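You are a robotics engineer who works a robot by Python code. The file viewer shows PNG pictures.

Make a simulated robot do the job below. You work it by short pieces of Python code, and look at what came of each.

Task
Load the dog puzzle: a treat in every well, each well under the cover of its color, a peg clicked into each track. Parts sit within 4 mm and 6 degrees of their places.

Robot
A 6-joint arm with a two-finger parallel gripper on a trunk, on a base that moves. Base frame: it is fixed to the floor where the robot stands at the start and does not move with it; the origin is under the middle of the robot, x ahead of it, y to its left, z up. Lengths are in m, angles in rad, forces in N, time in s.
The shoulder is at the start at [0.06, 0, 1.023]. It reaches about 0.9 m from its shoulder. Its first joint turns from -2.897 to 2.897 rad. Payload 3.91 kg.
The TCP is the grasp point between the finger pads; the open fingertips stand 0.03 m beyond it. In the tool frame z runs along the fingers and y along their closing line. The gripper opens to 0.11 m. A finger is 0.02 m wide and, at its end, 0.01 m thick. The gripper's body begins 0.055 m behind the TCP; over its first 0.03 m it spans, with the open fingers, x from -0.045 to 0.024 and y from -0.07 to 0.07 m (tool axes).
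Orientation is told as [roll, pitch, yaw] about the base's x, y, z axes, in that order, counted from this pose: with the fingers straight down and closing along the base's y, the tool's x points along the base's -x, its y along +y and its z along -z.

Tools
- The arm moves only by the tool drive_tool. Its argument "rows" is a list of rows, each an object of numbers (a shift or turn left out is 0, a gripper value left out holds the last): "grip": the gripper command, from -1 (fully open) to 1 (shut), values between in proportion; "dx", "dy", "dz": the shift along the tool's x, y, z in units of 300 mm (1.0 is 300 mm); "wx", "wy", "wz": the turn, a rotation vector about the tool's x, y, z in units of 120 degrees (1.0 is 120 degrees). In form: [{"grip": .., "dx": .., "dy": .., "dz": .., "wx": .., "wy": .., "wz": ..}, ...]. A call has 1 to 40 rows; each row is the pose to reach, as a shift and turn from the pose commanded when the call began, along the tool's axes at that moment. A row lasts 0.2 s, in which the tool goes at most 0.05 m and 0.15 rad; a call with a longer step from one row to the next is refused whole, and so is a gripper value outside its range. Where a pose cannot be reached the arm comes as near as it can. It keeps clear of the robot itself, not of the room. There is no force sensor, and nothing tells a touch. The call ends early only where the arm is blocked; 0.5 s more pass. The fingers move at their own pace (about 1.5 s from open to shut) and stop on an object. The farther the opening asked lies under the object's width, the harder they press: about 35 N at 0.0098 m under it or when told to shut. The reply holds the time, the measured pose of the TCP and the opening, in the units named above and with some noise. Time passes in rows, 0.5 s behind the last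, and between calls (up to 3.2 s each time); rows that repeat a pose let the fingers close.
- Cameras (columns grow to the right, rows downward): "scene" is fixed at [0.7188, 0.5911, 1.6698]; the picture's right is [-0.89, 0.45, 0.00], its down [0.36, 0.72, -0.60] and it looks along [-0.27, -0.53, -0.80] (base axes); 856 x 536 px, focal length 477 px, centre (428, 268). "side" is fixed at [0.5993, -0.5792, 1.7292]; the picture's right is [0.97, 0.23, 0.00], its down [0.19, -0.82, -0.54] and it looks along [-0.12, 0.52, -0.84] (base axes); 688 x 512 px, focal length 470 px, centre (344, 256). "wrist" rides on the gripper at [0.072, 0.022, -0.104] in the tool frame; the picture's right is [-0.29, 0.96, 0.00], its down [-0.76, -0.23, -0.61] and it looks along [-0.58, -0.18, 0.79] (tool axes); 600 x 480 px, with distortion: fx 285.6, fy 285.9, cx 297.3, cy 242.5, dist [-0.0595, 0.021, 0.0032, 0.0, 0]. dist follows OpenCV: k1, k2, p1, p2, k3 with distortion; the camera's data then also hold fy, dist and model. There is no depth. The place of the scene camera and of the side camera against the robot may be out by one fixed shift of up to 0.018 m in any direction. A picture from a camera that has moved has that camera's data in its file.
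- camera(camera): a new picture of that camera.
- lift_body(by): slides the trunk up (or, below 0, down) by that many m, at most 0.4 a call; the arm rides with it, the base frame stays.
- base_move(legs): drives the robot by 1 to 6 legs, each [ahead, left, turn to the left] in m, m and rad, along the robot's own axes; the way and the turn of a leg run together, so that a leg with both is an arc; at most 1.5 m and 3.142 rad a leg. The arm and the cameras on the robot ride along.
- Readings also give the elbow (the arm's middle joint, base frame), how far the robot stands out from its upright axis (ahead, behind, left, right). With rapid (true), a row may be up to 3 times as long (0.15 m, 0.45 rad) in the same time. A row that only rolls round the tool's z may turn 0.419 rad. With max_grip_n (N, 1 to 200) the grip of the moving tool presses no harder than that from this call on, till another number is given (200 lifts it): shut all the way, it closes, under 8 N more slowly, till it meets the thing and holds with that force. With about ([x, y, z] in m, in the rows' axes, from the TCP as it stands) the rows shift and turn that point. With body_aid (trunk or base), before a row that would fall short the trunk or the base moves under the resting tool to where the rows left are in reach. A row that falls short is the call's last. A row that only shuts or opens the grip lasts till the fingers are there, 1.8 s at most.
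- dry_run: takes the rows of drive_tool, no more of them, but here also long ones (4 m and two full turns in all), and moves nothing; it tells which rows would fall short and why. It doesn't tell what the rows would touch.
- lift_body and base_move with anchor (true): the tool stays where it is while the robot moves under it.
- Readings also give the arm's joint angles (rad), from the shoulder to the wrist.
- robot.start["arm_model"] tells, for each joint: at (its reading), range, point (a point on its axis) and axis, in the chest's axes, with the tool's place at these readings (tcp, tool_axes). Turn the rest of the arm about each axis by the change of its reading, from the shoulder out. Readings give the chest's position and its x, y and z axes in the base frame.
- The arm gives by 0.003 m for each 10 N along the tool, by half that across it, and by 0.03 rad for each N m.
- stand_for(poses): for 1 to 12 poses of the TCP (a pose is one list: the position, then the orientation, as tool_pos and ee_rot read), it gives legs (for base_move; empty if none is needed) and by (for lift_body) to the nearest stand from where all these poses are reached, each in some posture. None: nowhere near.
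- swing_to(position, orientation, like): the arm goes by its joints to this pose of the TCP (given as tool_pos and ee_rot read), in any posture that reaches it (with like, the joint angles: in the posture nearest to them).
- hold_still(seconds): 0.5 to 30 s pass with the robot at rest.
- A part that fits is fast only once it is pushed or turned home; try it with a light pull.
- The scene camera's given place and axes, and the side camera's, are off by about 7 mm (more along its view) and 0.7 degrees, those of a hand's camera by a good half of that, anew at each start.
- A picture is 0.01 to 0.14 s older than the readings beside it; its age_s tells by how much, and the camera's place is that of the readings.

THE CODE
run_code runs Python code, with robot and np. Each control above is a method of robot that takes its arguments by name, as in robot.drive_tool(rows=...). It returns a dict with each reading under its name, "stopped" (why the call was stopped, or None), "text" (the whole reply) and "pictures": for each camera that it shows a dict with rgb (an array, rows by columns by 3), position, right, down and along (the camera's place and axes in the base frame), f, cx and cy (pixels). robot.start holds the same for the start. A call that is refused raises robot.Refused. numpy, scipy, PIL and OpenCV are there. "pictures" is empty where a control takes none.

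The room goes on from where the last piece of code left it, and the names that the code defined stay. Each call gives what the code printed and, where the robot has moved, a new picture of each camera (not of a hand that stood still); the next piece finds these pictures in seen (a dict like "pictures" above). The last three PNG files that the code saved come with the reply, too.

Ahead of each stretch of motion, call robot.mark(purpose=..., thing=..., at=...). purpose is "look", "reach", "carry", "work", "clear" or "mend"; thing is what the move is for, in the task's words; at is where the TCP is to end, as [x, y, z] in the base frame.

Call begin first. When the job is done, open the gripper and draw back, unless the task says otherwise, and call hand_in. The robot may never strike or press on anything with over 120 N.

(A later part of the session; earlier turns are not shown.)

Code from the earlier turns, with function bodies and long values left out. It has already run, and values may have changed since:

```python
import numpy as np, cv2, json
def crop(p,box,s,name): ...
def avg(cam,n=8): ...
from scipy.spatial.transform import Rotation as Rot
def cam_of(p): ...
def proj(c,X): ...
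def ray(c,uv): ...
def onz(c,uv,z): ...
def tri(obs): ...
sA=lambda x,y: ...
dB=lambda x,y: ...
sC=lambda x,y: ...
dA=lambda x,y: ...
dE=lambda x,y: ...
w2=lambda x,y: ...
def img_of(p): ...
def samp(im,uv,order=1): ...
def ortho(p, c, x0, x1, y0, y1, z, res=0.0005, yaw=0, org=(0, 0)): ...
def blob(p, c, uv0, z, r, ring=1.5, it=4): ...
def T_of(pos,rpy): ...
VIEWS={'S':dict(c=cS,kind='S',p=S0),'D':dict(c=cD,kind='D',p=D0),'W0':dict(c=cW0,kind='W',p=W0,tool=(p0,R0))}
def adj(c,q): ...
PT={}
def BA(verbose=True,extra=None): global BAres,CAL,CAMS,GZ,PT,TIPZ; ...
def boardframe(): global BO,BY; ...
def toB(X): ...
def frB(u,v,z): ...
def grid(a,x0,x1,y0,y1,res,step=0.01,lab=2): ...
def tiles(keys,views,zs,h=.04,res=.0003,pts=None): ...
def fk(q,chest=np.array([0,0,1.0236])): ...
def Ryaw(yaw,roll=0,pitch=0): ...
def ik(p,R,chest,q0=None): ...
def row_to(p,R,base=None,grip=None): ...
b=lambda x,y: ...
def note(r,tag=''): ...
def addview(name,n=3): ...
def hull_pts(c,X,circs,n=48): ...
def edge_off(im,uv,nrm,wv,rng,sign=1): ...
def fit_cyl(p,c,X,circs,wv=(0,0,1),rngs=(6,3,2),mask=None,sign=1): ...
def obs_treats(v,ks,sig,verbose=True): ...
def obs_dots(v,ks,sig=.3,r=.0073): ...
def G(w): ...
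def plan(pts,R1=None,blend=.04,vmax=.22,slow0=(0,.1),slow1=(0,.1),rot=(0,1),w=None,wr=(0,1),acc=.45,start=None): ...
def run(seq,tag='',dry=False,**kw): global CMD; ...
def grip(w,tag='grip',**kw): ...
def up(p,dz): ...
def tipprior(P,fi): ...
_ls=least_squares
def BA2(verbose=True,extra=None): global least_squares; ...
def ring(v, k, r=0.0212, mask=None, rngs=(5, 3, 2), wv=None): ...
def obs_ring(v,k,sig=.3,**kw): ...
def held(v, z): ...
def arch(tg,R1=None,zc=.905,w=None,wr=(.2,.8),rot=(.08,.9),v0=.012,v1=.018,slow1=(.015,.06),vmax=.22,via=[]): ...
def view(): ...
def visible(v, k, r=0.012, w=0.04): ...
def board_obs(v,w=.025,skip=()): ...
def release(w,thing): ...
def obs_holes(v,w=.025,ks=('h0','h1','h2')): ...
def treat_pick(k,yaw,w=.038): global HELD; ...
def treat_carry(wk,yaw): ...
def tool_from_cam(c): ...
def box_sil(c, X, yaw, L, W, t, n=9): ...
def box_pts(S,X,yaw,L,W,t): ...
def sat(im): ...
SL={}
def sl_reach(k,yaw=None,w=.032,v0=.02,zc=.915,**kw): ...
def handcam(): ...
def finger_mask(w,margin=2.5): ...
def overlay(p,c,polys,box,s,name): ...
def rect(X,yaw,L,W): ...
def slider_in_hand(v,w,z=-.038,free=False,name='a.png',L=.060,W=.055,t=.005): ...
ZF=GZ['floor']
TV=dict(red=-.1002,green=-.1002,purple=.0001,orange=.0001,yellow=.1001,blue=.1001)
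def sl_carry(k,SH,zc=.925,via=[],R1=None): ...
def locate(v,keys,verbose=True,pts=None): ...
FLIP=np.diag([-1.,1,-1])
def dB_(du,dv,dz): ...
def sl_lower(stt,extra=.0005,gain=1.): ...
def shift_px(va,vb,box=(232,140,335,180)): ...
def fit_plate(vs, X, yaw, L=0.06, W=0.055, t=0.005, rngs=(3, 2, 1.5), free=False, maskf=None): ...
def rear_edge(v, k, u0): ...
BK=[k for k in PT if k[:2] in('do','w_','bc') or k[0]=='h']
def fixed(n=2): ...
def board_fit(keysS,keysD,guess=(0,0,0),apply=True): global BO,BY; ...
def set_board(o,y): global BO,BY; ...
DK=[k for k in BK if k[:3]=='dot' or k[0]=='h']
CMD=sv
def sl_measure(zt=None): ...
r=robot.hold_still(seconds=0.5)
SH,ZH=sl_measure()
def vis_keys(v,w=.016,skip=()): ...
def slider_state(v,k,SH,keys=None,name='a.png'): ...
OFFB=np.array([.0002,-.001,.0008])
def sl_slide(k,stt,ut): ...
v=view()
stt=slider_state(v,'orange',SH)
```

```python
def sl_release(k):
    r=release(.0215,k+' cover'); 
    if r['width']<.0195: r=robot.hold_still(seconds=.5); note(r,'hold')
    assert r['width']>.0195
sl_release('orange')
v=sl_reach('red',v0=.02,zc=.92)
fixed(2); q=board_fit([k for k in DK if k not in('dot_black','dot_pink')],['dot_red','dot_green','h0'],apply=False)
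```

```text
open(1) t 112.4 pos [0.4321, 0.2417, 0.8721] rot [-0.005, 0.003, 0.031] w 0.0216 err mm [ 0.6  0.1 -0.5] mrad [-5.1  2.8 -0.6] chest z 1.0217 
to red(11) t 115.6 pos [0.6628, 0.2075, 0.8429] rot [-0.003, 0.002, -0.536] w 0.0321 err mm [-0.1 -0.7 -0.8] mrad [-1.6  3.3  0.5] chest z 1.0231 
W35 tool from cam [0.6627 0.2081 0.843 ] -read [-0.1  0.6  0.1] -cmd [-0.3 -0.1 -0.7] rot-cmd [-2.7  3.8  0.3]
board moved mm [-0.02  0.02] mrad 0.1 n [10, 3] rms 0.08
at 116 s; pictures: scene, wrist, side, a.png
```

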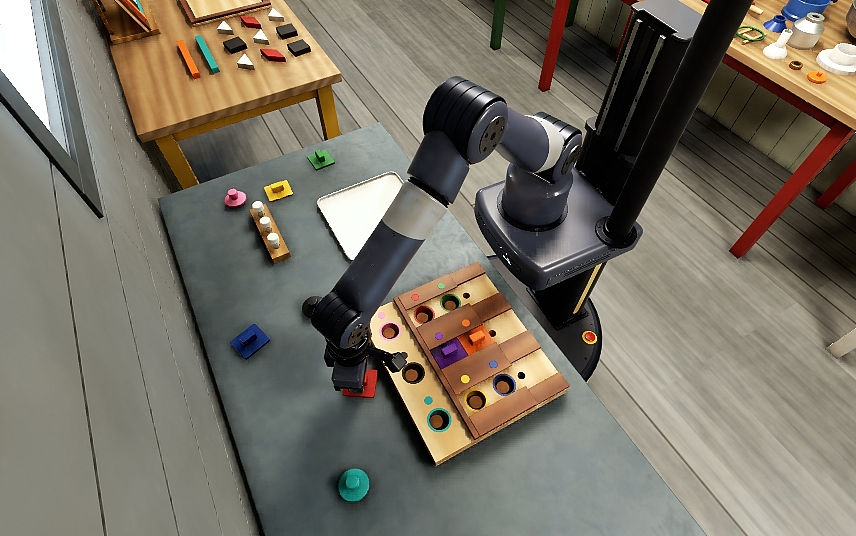

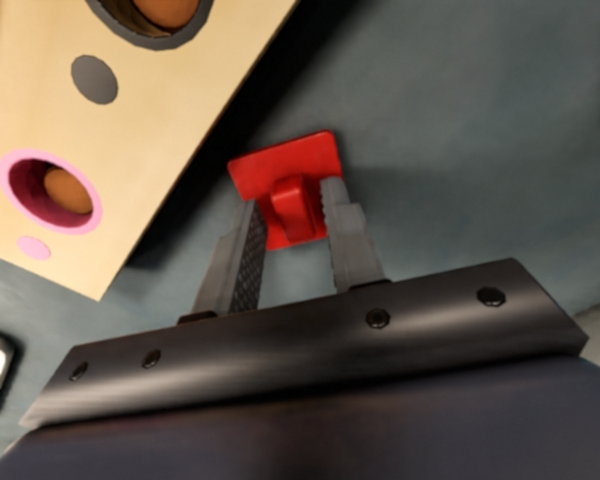

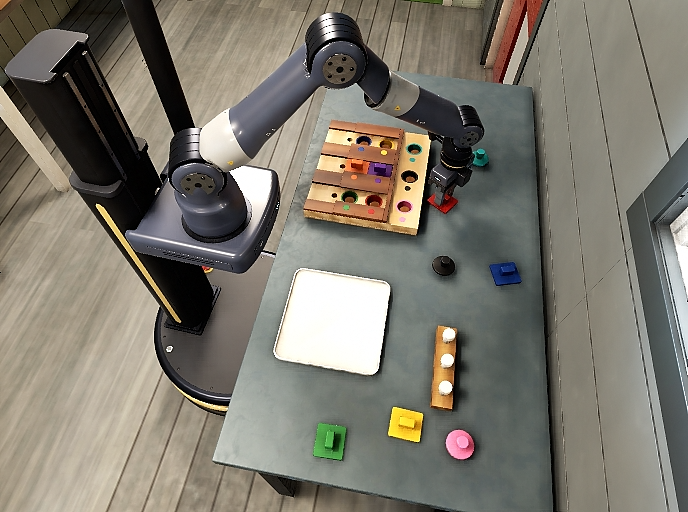

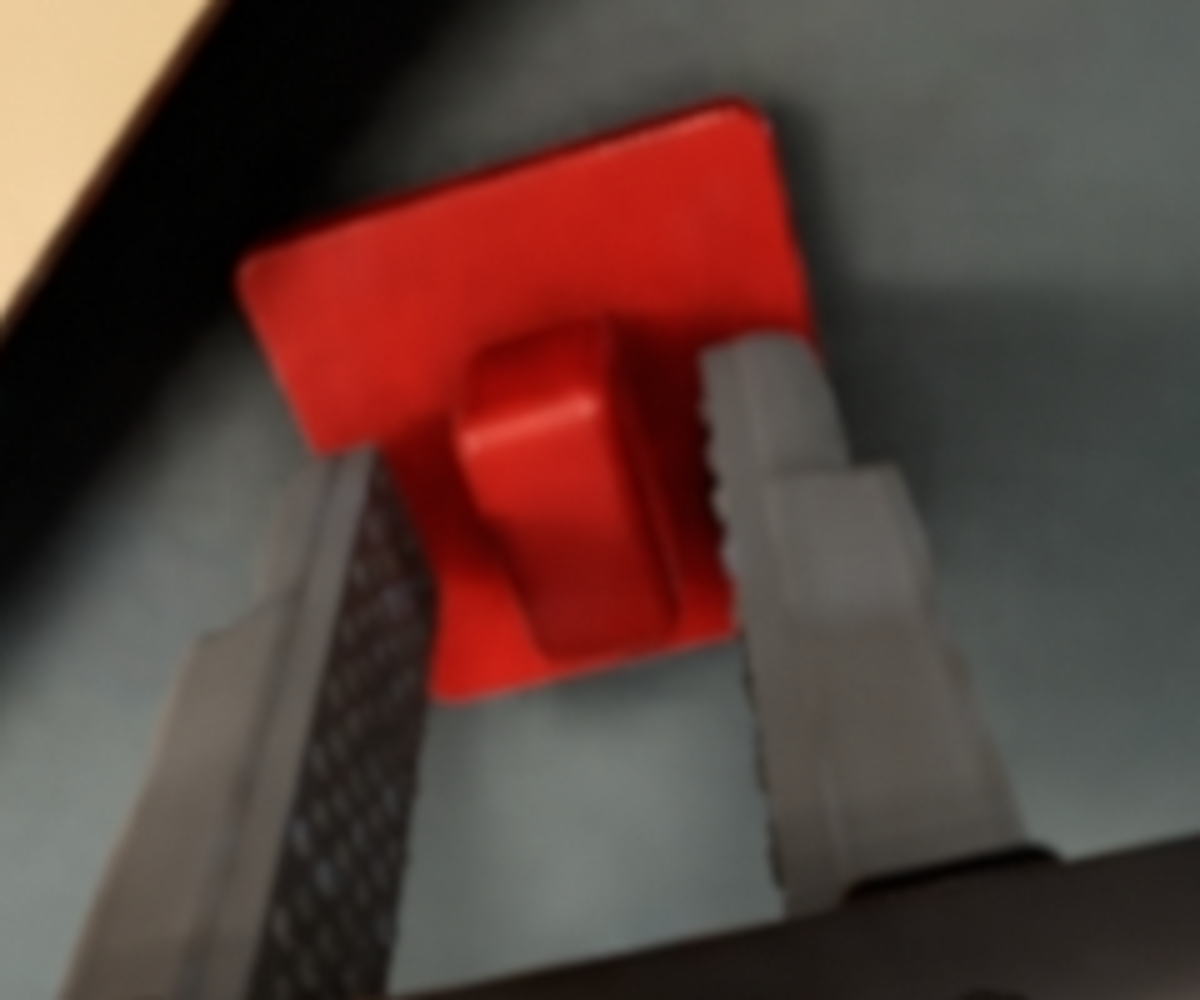

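```python
def sl_carry(k,SH,zc=.925,via=[],R1=None,v0=.015):
    tg=frB(-.029,TV[k],ZF+.010)-Rot.from_rotvec([0,0,BY]).apply(SH)-OFFB
    robot.mark(purpose='carry',thing=k+' cover',at=list(map(float,tg-[0,0,.01])))
    r=run(arch(tg,Ryaw(BY) if R1 is None else R1,zc=zc,v0=v0,v1=.012,rot=(.1,.88),slow1=(.012,.05),via=via),'to bay')
    assert .0135<r['width']<.017
    return view()
OFFB=np.array([.0003,-.0008,.001])
grip(0); SH,ZH=sl_measure()
v=sl_carry('red',SH,v0=.042); stt=slider_state(v,'red',SH,name='b.png')
```

```text
grip(1) t 117.3 pos [0.6629, 0.2075, 0.8431] rot [-0.003, 0.004, -0.536] w 0.0151 err mm [-0.  -0.7 -0.6] mrad [-0.5  5.   0.5] chest z 1.0231 
W36 tool from cam [0.6627 0.2081 0.8432] -read [-0.2  0.6  0.1] -cmd [-0.3 -0.1 -0.5] rot-cmd [-1.1  5.4  0. ]
plate top in hand -40.1
in hand [  0.5345   0.3625 -40.0842] yaw -5.2 mrad L 58.8 W 54.2 rms 0.33 n 34
to bay(12) t 120.2 pos [0.3656, 0.1381, 0.883] rot [0.0, -0.002, 0.025] w 0.015 err mm [-1.3 -1.3  0.9] mrad [ 0.1 -2.  -6. ] chest z 1.0232 
W37 tool from cam [0.3656 0.1393 0.884 ] -read [-0.   1.2  1. ] -cmd [-1.3 -0.1  1.8] rot-cmd [ 1.1 -2.5 -5.7]
W37 [('dot_blue', np.float64(7.8), np.float64(0.06)), ('h1', np.float64(6.9), np.float64(0.29))] res px [-0. -0.] 
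   true-cmd [-1.4  -0.41  1.48] [ 0.9 -2.5 -5.7]
slider u -30.6  v-off 0.48  above floor 10.5  yaw -5.7 mrad
at 120 s; pictures: scene, wrist, side, a.png, b.png
```

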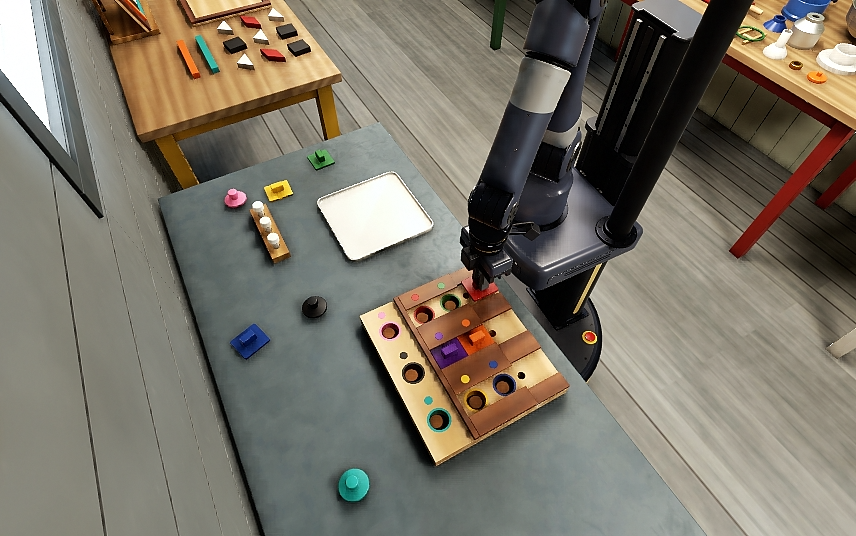

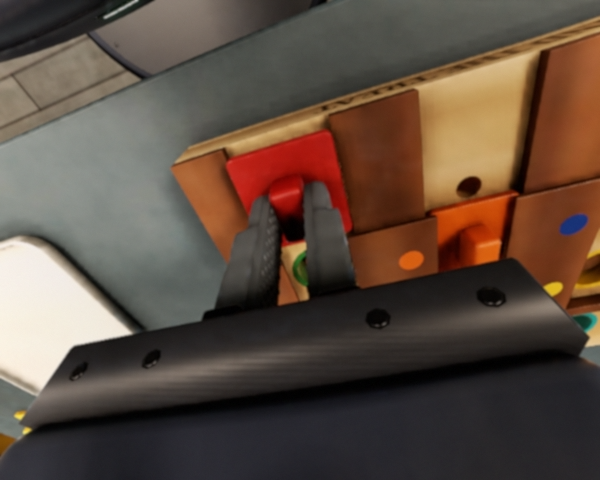

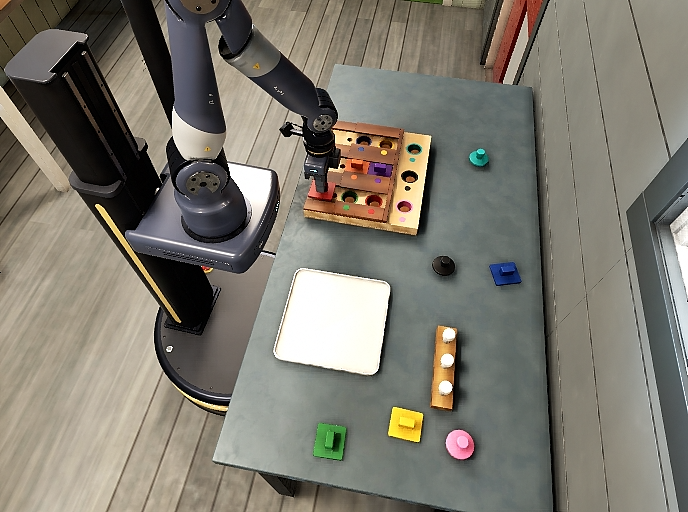

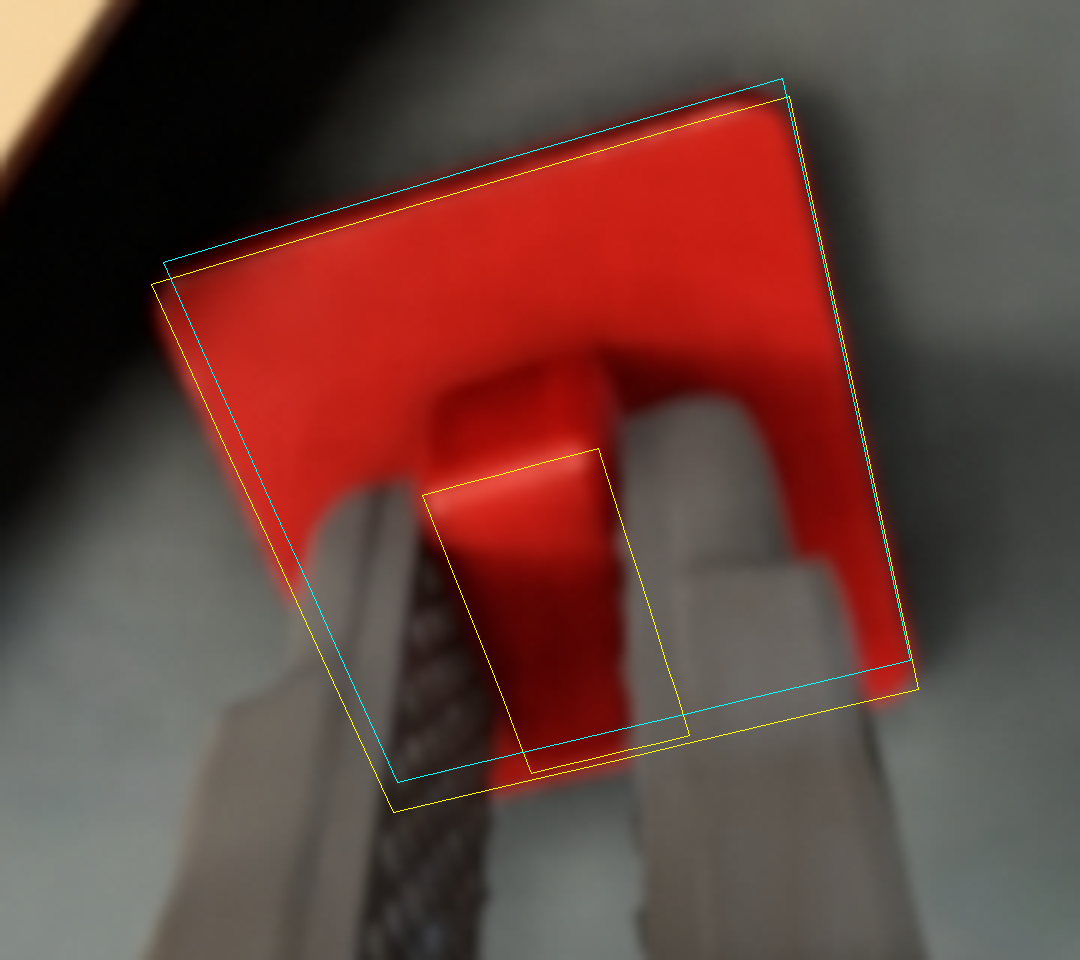

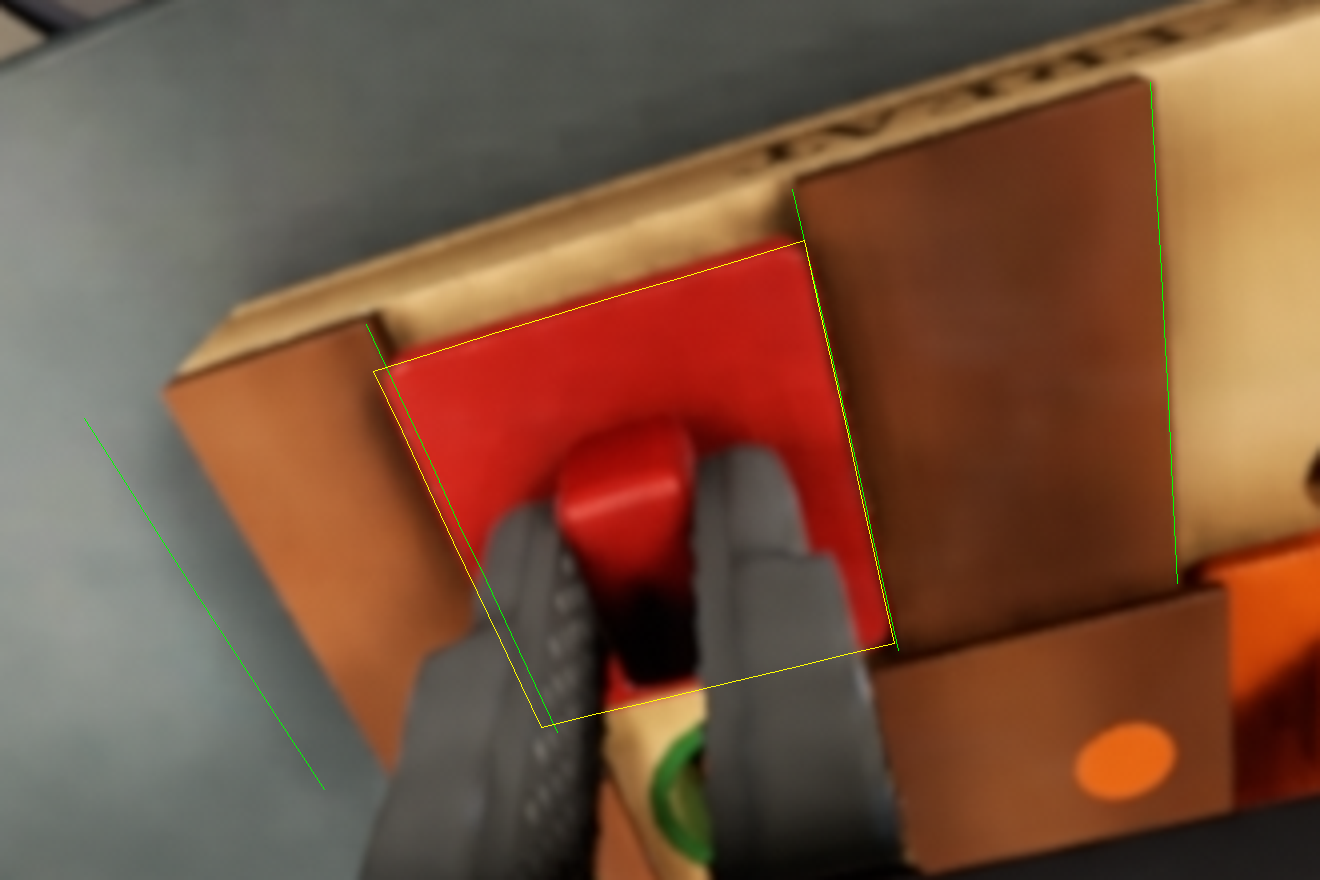

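```python
def locate(v,keys,verbose=True):
    c=adj(VIEWS[v]['c'],CAL[12:18]); p,R=VIEWS[v]['tool']; P=np.array([PT[k] for k in keys])
    def cam(q):
        d=dict(c); dR=Rot.from_rotvec(q[3:]).as_matrix(); d['C']=p+q[:3]+dR@(c['C']-p); d['R']=c['R']@dR.T; return d
    q=np.zeros(6)
    for it in range(3):
        B=[blob(VIEWS[v]['p'],cam(q),proj(cam(q),PT[k]),PT[k][2],.0072 if k[0]=='h' else .0078,ring=1.3,it=5) for k in keys]
        ok=np.array([b[2]<(.00025 if it else .0005) and abs(b[1]-.0075)<.0008 for b in B]); U=np.array([b[0] for b in B])
        s=_ls(lambda q:np.r_[((proj(cam(q),P)-U)[ok]/.15).ravel(),q[:3]/.001,q[3:]/.0015],q,x_scale=1e-3); q=s.x
    CAMS[v]=cam(q); tp,tR=tool_from_cam(CAMS[v])
    if verbose: print(v,[k for k,o in zip(keys,ok) if o],'bad',[k for k,o in zip(keys,ok) if not o],'res px',np.round((proj(cam(q),P)-U)[ok].ravel(),2),'\n   true-cmd',np.round((tp-CMD[0])*1e3,2),np.round(Rot.from_matrix(tR@CMD[1].T).as_rotvec()*1e3,1))
    assert ok.sum()>=1
    return tp,tR
def vis_keys(v,w=.016,skip=()): return [k for k in BK if (k[:3]=='dot' or k[0]=='h') and k not in skip and visible(v,k,.0085,w)]
stt=slider_state(v,'red',SH,name='b.png')
assert abs(stt[1])<.001
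sl_lower(stt,extra=.0008); v=view(); stt=slider_state(v,'red',SH,name='b.png')
assert stt[2]<.0012 and abs(stt[1])<.0014
sl_slide('red',stt,.0995); v=view(); stt=slider_state(v,'red',SH); rear_edge(v,'red',stt[0])
```

```text
W37 ['dot_blue', 'dot_orange'] bad ['h1'] res px [ 0.01  0.02 -0.02 -0.02] 
   true-cmd [-1.62 -0.61  1.64] [ 1.3 -2.5 -5.9]
slider u -30.8  v-off 0.29  above floor 10.6  yaw -5.9 mrad
lower(4) t 121.5 pos [0.3667, 0.1386, 0.8733] rot [0.0, -0.002, 0.036] w 0.015 err mm [-0.2 -0.5  2.6] mrad [ 0.1 -2.   0.8] chest z 1.0233 
W38 tool from cam [0.3673 0.1376 0.8728] -read [ 0.6 -1.  -0.5] -cmd [ 0.4 -1.5  2.2] rot-cmd [ 1.7 -2.5 -2.2]
W38 [] bad ['h1'] res px [] 
   true-cmd [ 0.41 -1.52  2.15] [ 1.7 -2.5 -2.2]
Traceback (most recent call last):
  File "code45", line 17, in <module>
    sl_lower(stt,extra=.0008); v=view(); stt=slider_state(v,'red',SH,name='b.png')
                                             ~~~~~~~~~~~~^^^^^^^^^^^^^^^^^^^^^^^^^
  File "code41", line 4, in slider_state
    tp,tR=locate(v,keys); Xw=tp+tR@FLIP@SH; uv=toB(Xw); d=tR@FLIP@[1,0,0]; ya=np.arctan2(d[1],d[0])-BY
          ~~~~~~^^^^^^^^
  File "code45", line 12, in locate
    assert ok.sum()>=1
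           ^^^^^^^^^^^
AssertionError
at 122 s; pictures: scene, wrist, side, b.png
```

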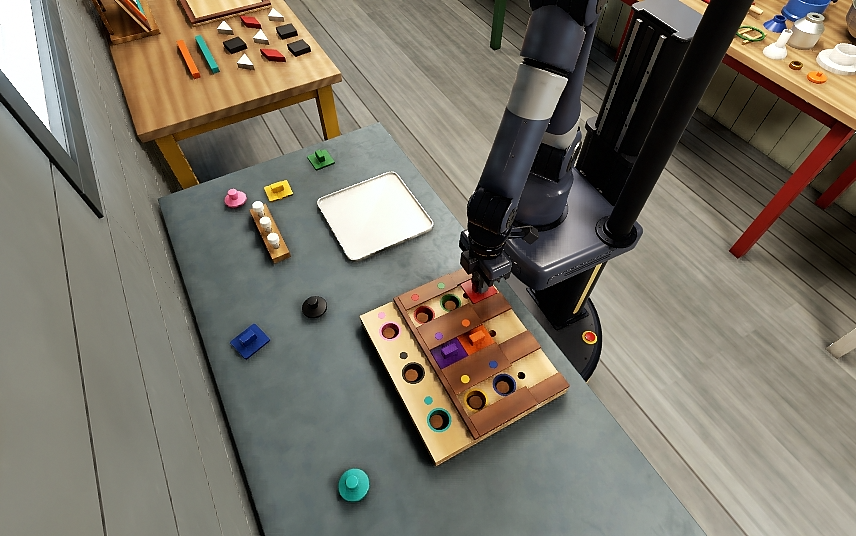

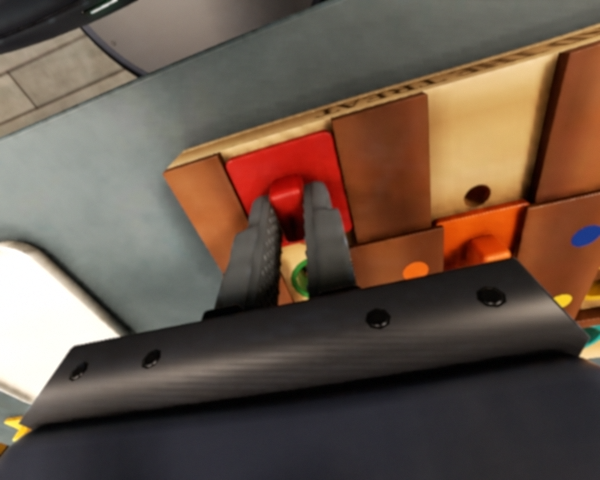

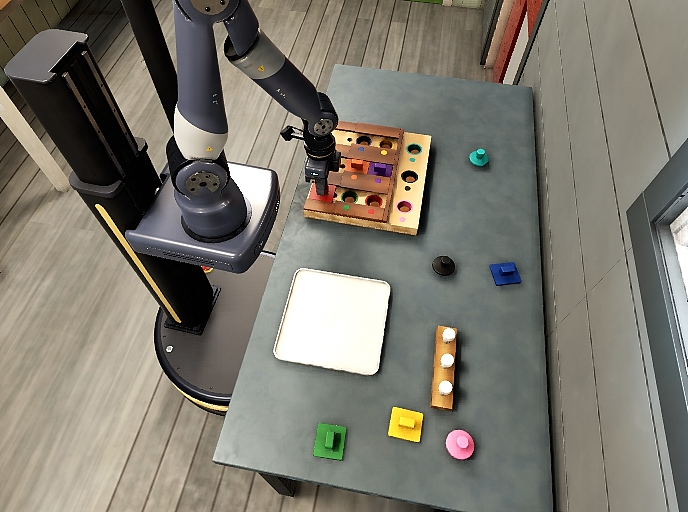

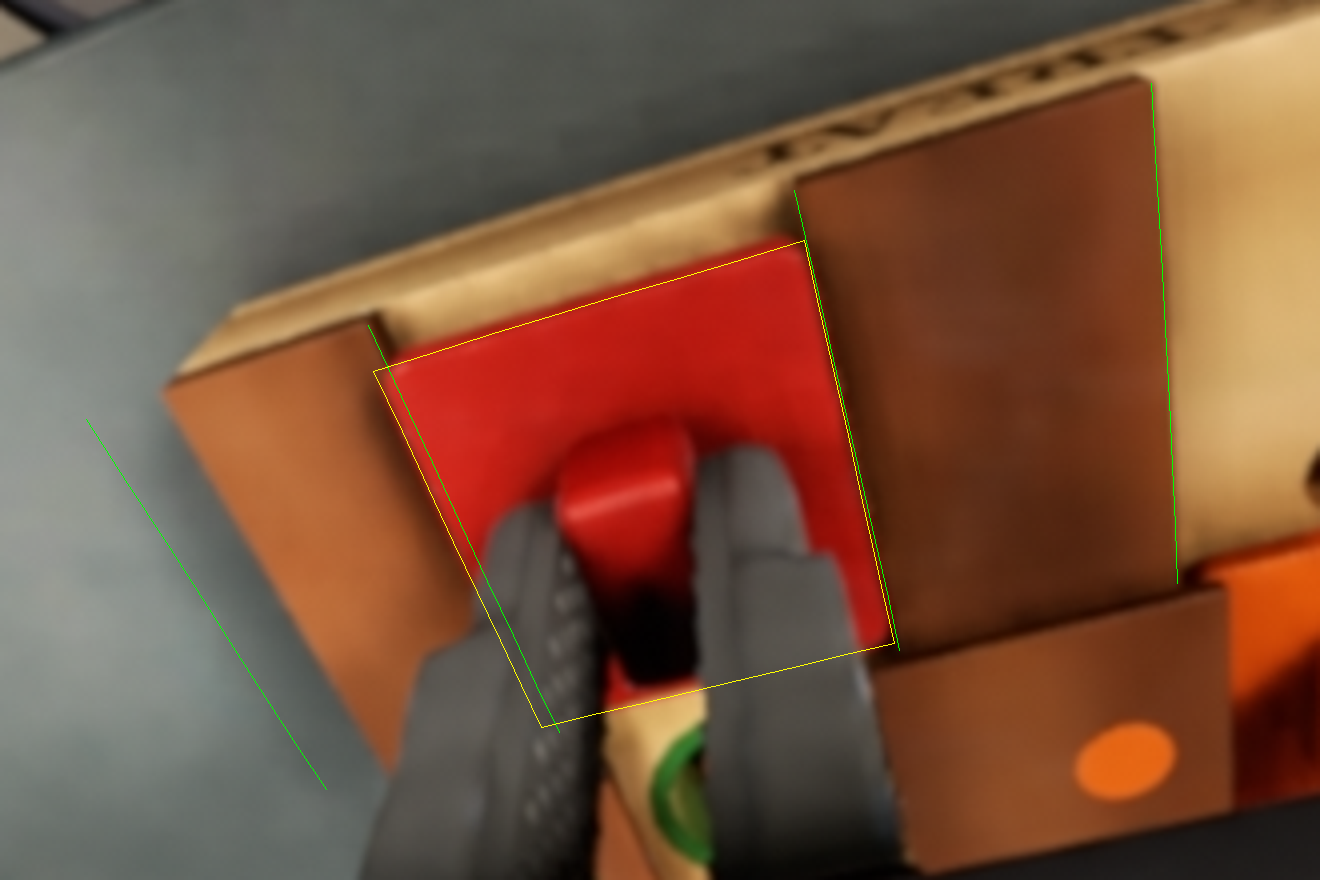

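```python
def free_px(uv,w):
    ok=(uv[:,0]>4)&(uv[:,0]<596)&(uv[:,1]>4)&(uv[:,1]<np.interp(uv[:,0],[0,70,515,600],[345,342,254,300]))
    return ok&finger_mask(w,3)(None,uv)
def locate(v,keys=None,w=.016,hide=None,verbose=True,walls=True):
    im=img_of(VIEWS[v]['p']); c=adj(VIEWS[v]['c'],CAL[12:18]); p,R=VIEWS[v]['tool']
    def cam(q):
        d=dict(c); dR=Rot.from_rotvec(q[3:]).as_matrix(); d['C']=p+q[:3]+dR@(c['C']-p); d['R']=c['R']@dR.T; return d
    th=np.linspace(0,2*np.pi,28,endpoint=False); d=np.stack([np.cos(th),np.sin(th),0*th],-1)
    keys=[k for k in BK if (k[:3]=='dot' or k[0]=='h') and k not in USED] if keys is None else keys
    q=np.zeros(6); dr=np.zeros(len(keys))
    for rng in(6,3,2):
        cc=cam(q); A=[]
        for i,k in enumerate(keys):
            r=.0071 if k[0]=='h' else .00785; P=PT[k]+d*r; qq=(P-cc['C'])@cc['R'].T
            if qq[:,2].min()<.04 or np.abs(qq[:,:2]/qq[:,2:]).max()>1.3: continue
            uv=proj(cc,P); ok=free_px(uv,w)
            if hide is not None: ok&=~hide(uv)
            if ok.sum()<12: continue
            t=proj(cc,PT[k]+(d+.01*np.cross([0,0,1],d))*r)-uv; nr=np.stack([t[:,1],-t[:,0]],-1); nr/=np.linalg.norm(nr,axis=1)[:,None]; nr*=np.sign(np.sum(nr*(uv-uv.mean(0)),1))[:,None]
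            ci=np.median(samp(im,proj(cc,PT[k]+d[ok]*r*.4)),0); co=np.median(samp(im,proj(cc,PT[k]+d[ok]*r*1.5)),0)
            if np.linalg.norm(co-ci)<30: continue
            off,g=edge_off(im,uv[ok],nr[ok],(co-ci)/np.linalg.norm(co-ci),rng); gd=g>.4*np.percentile(g,75)
            A.append((i,P[ok][gd],d[ok][gd],(uv[ok]+nr[ok]*off[:,None])[gd],nr[ok][gd]))
        def f(x):
            cc=cam(x[:6]); return np.concatenate([np.sum((proj(cc,P+dd*x[6+i])-tg)*nr,1)/.4 for i,P,dd,tg,nr in A]+[x[:3]/.001,x[3:6]/.0015,x[6:]/.00015])
        s=_ls(f,np.r_[q,dr],x_scale=1e-3,loss='soft_l1',f_scale=1.5); q=s.x[:6]; dr=s.x[6:]
    CAMS[v]=cam(q); tp,tR=tool_from_cam(CAMS[v]); n=sum(len(a[1]) for a in A)
    if verbose: print(v,[(keys[a[0]],len(a[1])) for a in A],'rms px %.2f'%(.4*np.sqrt(np.mean(s.fun[:n]**2))),'\n   true-cmd',np.round((tp-CMD[0])*1e3,2),np.round(Rot.from_matrix(tR@CMD[1].T).as_rotvec()*1e3,1))
    assert len(A)>=1
    return tp,tR
USED=set()
def hull_hide(P):
    H=cv2.convexHull(proj(handcam(),P).astype(np.float32)); return lambda uv:np.array([cv2.pointPolygonTest(H,tuple(map(float,u)),True)>-3 for u in uv])
def slider_state(v,k,SH,name='a.png'):
    tp,tR=locate(v,hide=hull_hide(np.vstack([rect(SH,0,.06,.055),rect(SH+[0,0,.005],0,.06,.055)]))); Xw=tp+tR@FLIP@SH; uv=toB(Xw); d=tR@FLIP@[1,0,0]; ya=np.arctan2(d[1],d[0])-BY
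    print('slider u %.1f  v-off %.2f  above floor %.1f  yaw %.1f mrad'%(uv[0]*1e3,(uv[1]-TV[k])*1e3,(Xw[2]-ZF)*1e3,ya*1e3))
    polys=[([frB(-.064,TV[k]+s*a,ZF+.0062),frB(.008,TV[k]+s*a,ZF+.0062)],(0,255,0)) for s in(-1,1) for a in(.0285,.0715)]+[(rect(Xw+[0,0,.005],ya+BY,.06,.055),(255,255,0))]
    if name: overlay(VIEWS[v]['p'],CAMS[v],polys,(130,70,460,290),4,name)
    return uv[0],uv[1]-TV[k],Xw[2]-ZF,ya
slider_state('W37','red',SH,None); stt=slider_state(v,'red',SH,name='b.png')
assert stt[2]<.0012 and abs(stt[1])<.0014
sl_slide('red',stt,.0995); v=view(); stt=slider_state(v,'red',SH); rear_edge(v,'red',stt[0])
```

```text
W37 [('dot_blue', 28), ('dot_orange', 28), ('h1', 23)] rms px 0.11 
   true-cmd [-1.53 -0.3  13.02] [ 1.4 -2.3 -9.7]
slider u -30.7  v-off 0.32  above floor 10.6  yaw -5.6 mrad
W38 [('dot_blue', 20), ('dot_orange', 16), ('h1', 23)] rms px 0.15 
   true-cmd [-0.64 -0.23  2.38] [ 0.7 -2.2 -0.7]
slider u -29.8  v-off 0.33  above floor -0.1  yaw 3.5 mrad
slide(9) t 123.7 pos [0.495, 0.1426, 0.8723] rot [0.0, -0.002, 0.036] w 0.015 err mm [-1.2 -0.3  1.6] mrad [ 0.1 -2.   0.8] chest z 1.0233 
W39 tool from cam [0.4955 0.1417 0.8733] -read [ 0.5 -0.9  1. ] -cmd [-0.7 -1.2  2.6] rot-cmd [ 1.3 -0.2 -0.2]
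W39 [('dot_black', 19), ('dot_green', 28), ('dot_orange', 28), ('dot_purple', 28), ('dot_red', 18), ('dot_teal', 28)] rms px 0.12 
   true-cmd [-1.43 -0.93  2.95] [ 0.1  0.9 -0.9]
slider u 98.5  v-off -0.56  above floor 0.5  yaw 3.2 mrad
red centre u 98.8 (by near edge), turn 0.1 deg
at 124 s; pictures: scene, wrist, side, b.png, a.png
```

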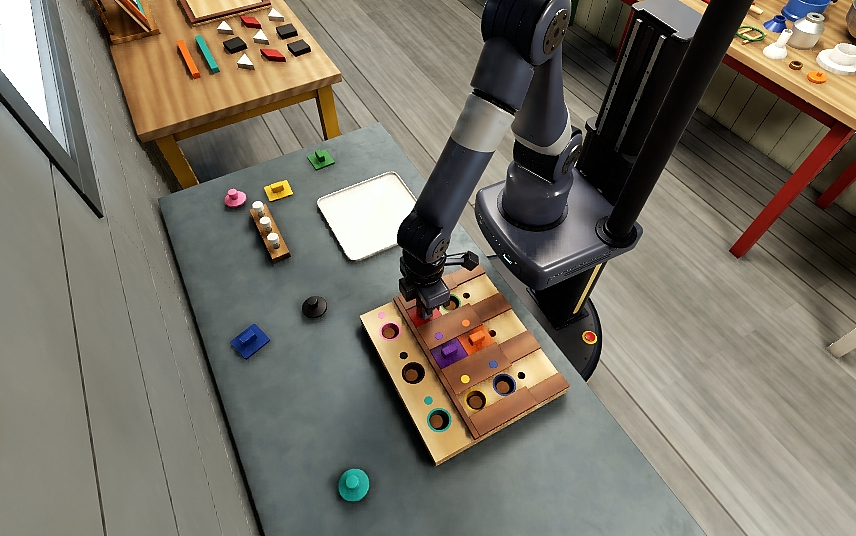

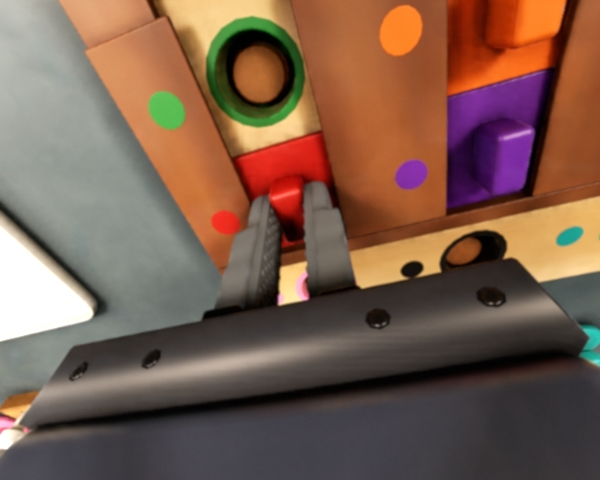

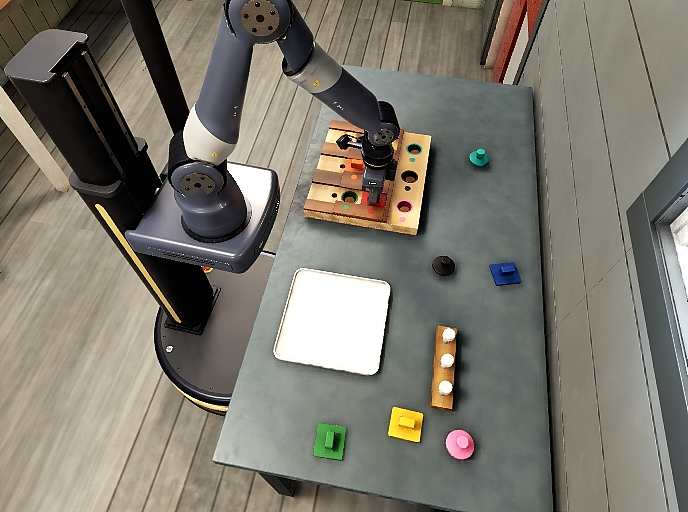

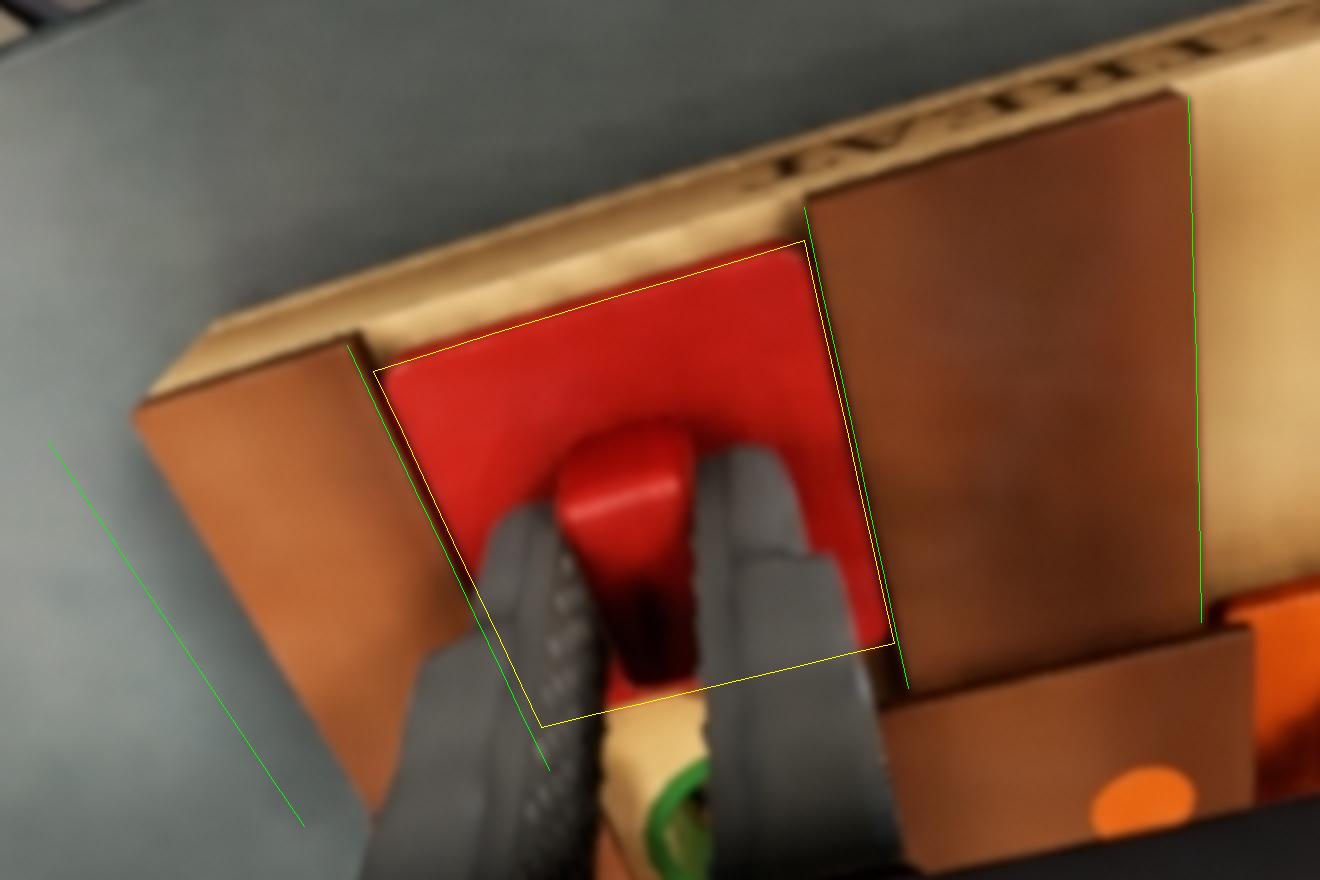

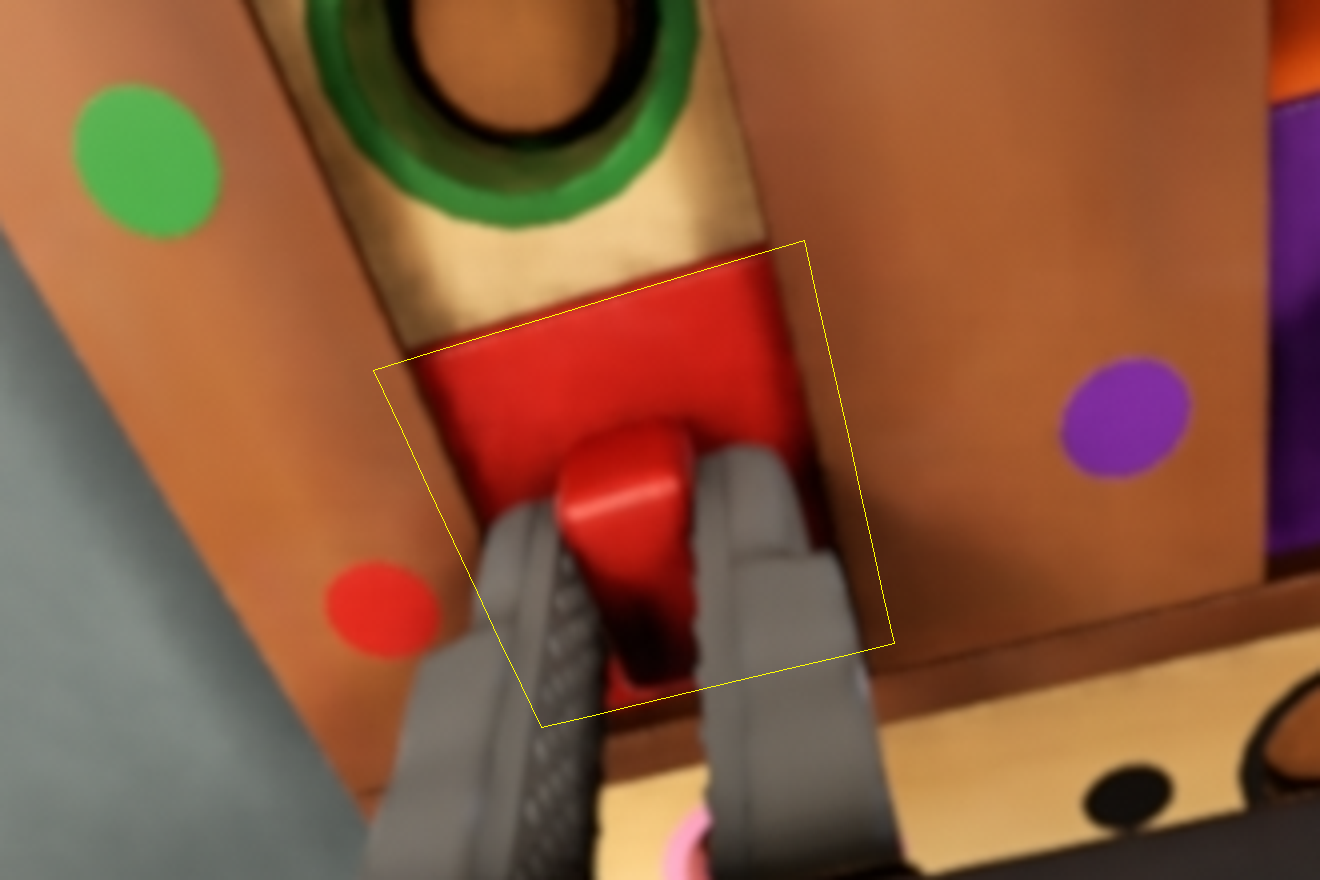

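```python
sl_release('red')
v=sl_reach('green',yaw=SL['green'][1]-np.pi,v0=.02,zc=.92)
fixed(2); q=board_fit(DK,['dot_red','dot_green','h0'],apply=True)
X,yaw,L,W=slider_in_hand(v,.032,-.0405,name=None); assert abs(X[0])<.004 and abs(X[1])<.004 and abs(yaw)<.06
grip(0); SH,ZH=sl_measure()
v=sl_carry('green',SH,v0=.02); stt=slider_state(v,'green',SH,name='b.png')
```

```text
open(1) t 124.5 pos [0.4957, 0.1421, 0.8706] rot [-0.001, 0.0, 0.036] w 0.0208 err mm [-0.5 -0.8 -0.1] mrad [-1.  -0.   0.8] chest z 1.0232 
to green(19) t 129.4 pos [0.5268, -0.4188, 0.844] rot [-0.001, 0.002, -1.485] w 0.0319 err mm [0.9 1.5 0.3] mrad [ 1.9  1.2 -0.3] chest z 1.0227 
W40 tool from cam [ 0.5272 -0.4201  0.8438] -read [ 0.4 -1.3 -0.2] -cmd [1.4 0.2 0.2] rot-cmd [ 2.9  2.5 -1.8]
board moved mm [-0.03  0.06] mrad 0.0 n [12, 3] rms 0.07
in hand [  1.3894   0.4938 -40.5   ] yaw 5.1 mrad L 60.0 W 55.0 rms 0.20 n 29
grip(1) t 130.9 pos [0.5269, -0.4191, 0.8441] rot [-0.001, 0.003, -1.484] w 0.015 err mm [1.  1.2 0.4] mrad [2.9 1.3 0.7] chest z 1.0227 
W41 tool from cam [ 0.528  -0.4205  0.8436] -read [ 1.1 -1.4 -0.5] -cmd [ 2.1 -0.2 -0. ] rot-cmd [2.3 0.  2.2]
plate top in hand -40.8
in hand [  0.9969  -0.0963 -40.8045] yaw 12.7 mrad L 59.7 W 55.0 rms 0.28 n 33
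to bay(20) t 136.0 pos [0.3683, 0.1399, 0.883] rot [-0.006, 0.002, 0.034] w 0.015 err mm [1.9 0.5 0.1] mrad [-6.1  1.8  3. ] chest z 1.0218 
W42 tool from cam [0.3688 0.1388 0.8833] -read [ 0.5 -1.1  0.3] -cmd [ 2.4 -0.7  0.4] rot-cmd [-3.5  1.   1.3]
W42 [('dot_blue', 28), ('dot_orange', 28), ('h1', 22)] rms px 0.13 
   true-cmd [1.81 0.54 0.38] [-3.6  1.8  1.3]
slider u -27.5  v-off 1.14  above floor 9.4  yaw 1.3 mrad
at 136 s; pictures: scene, wrist, side, a.png, b.png
```

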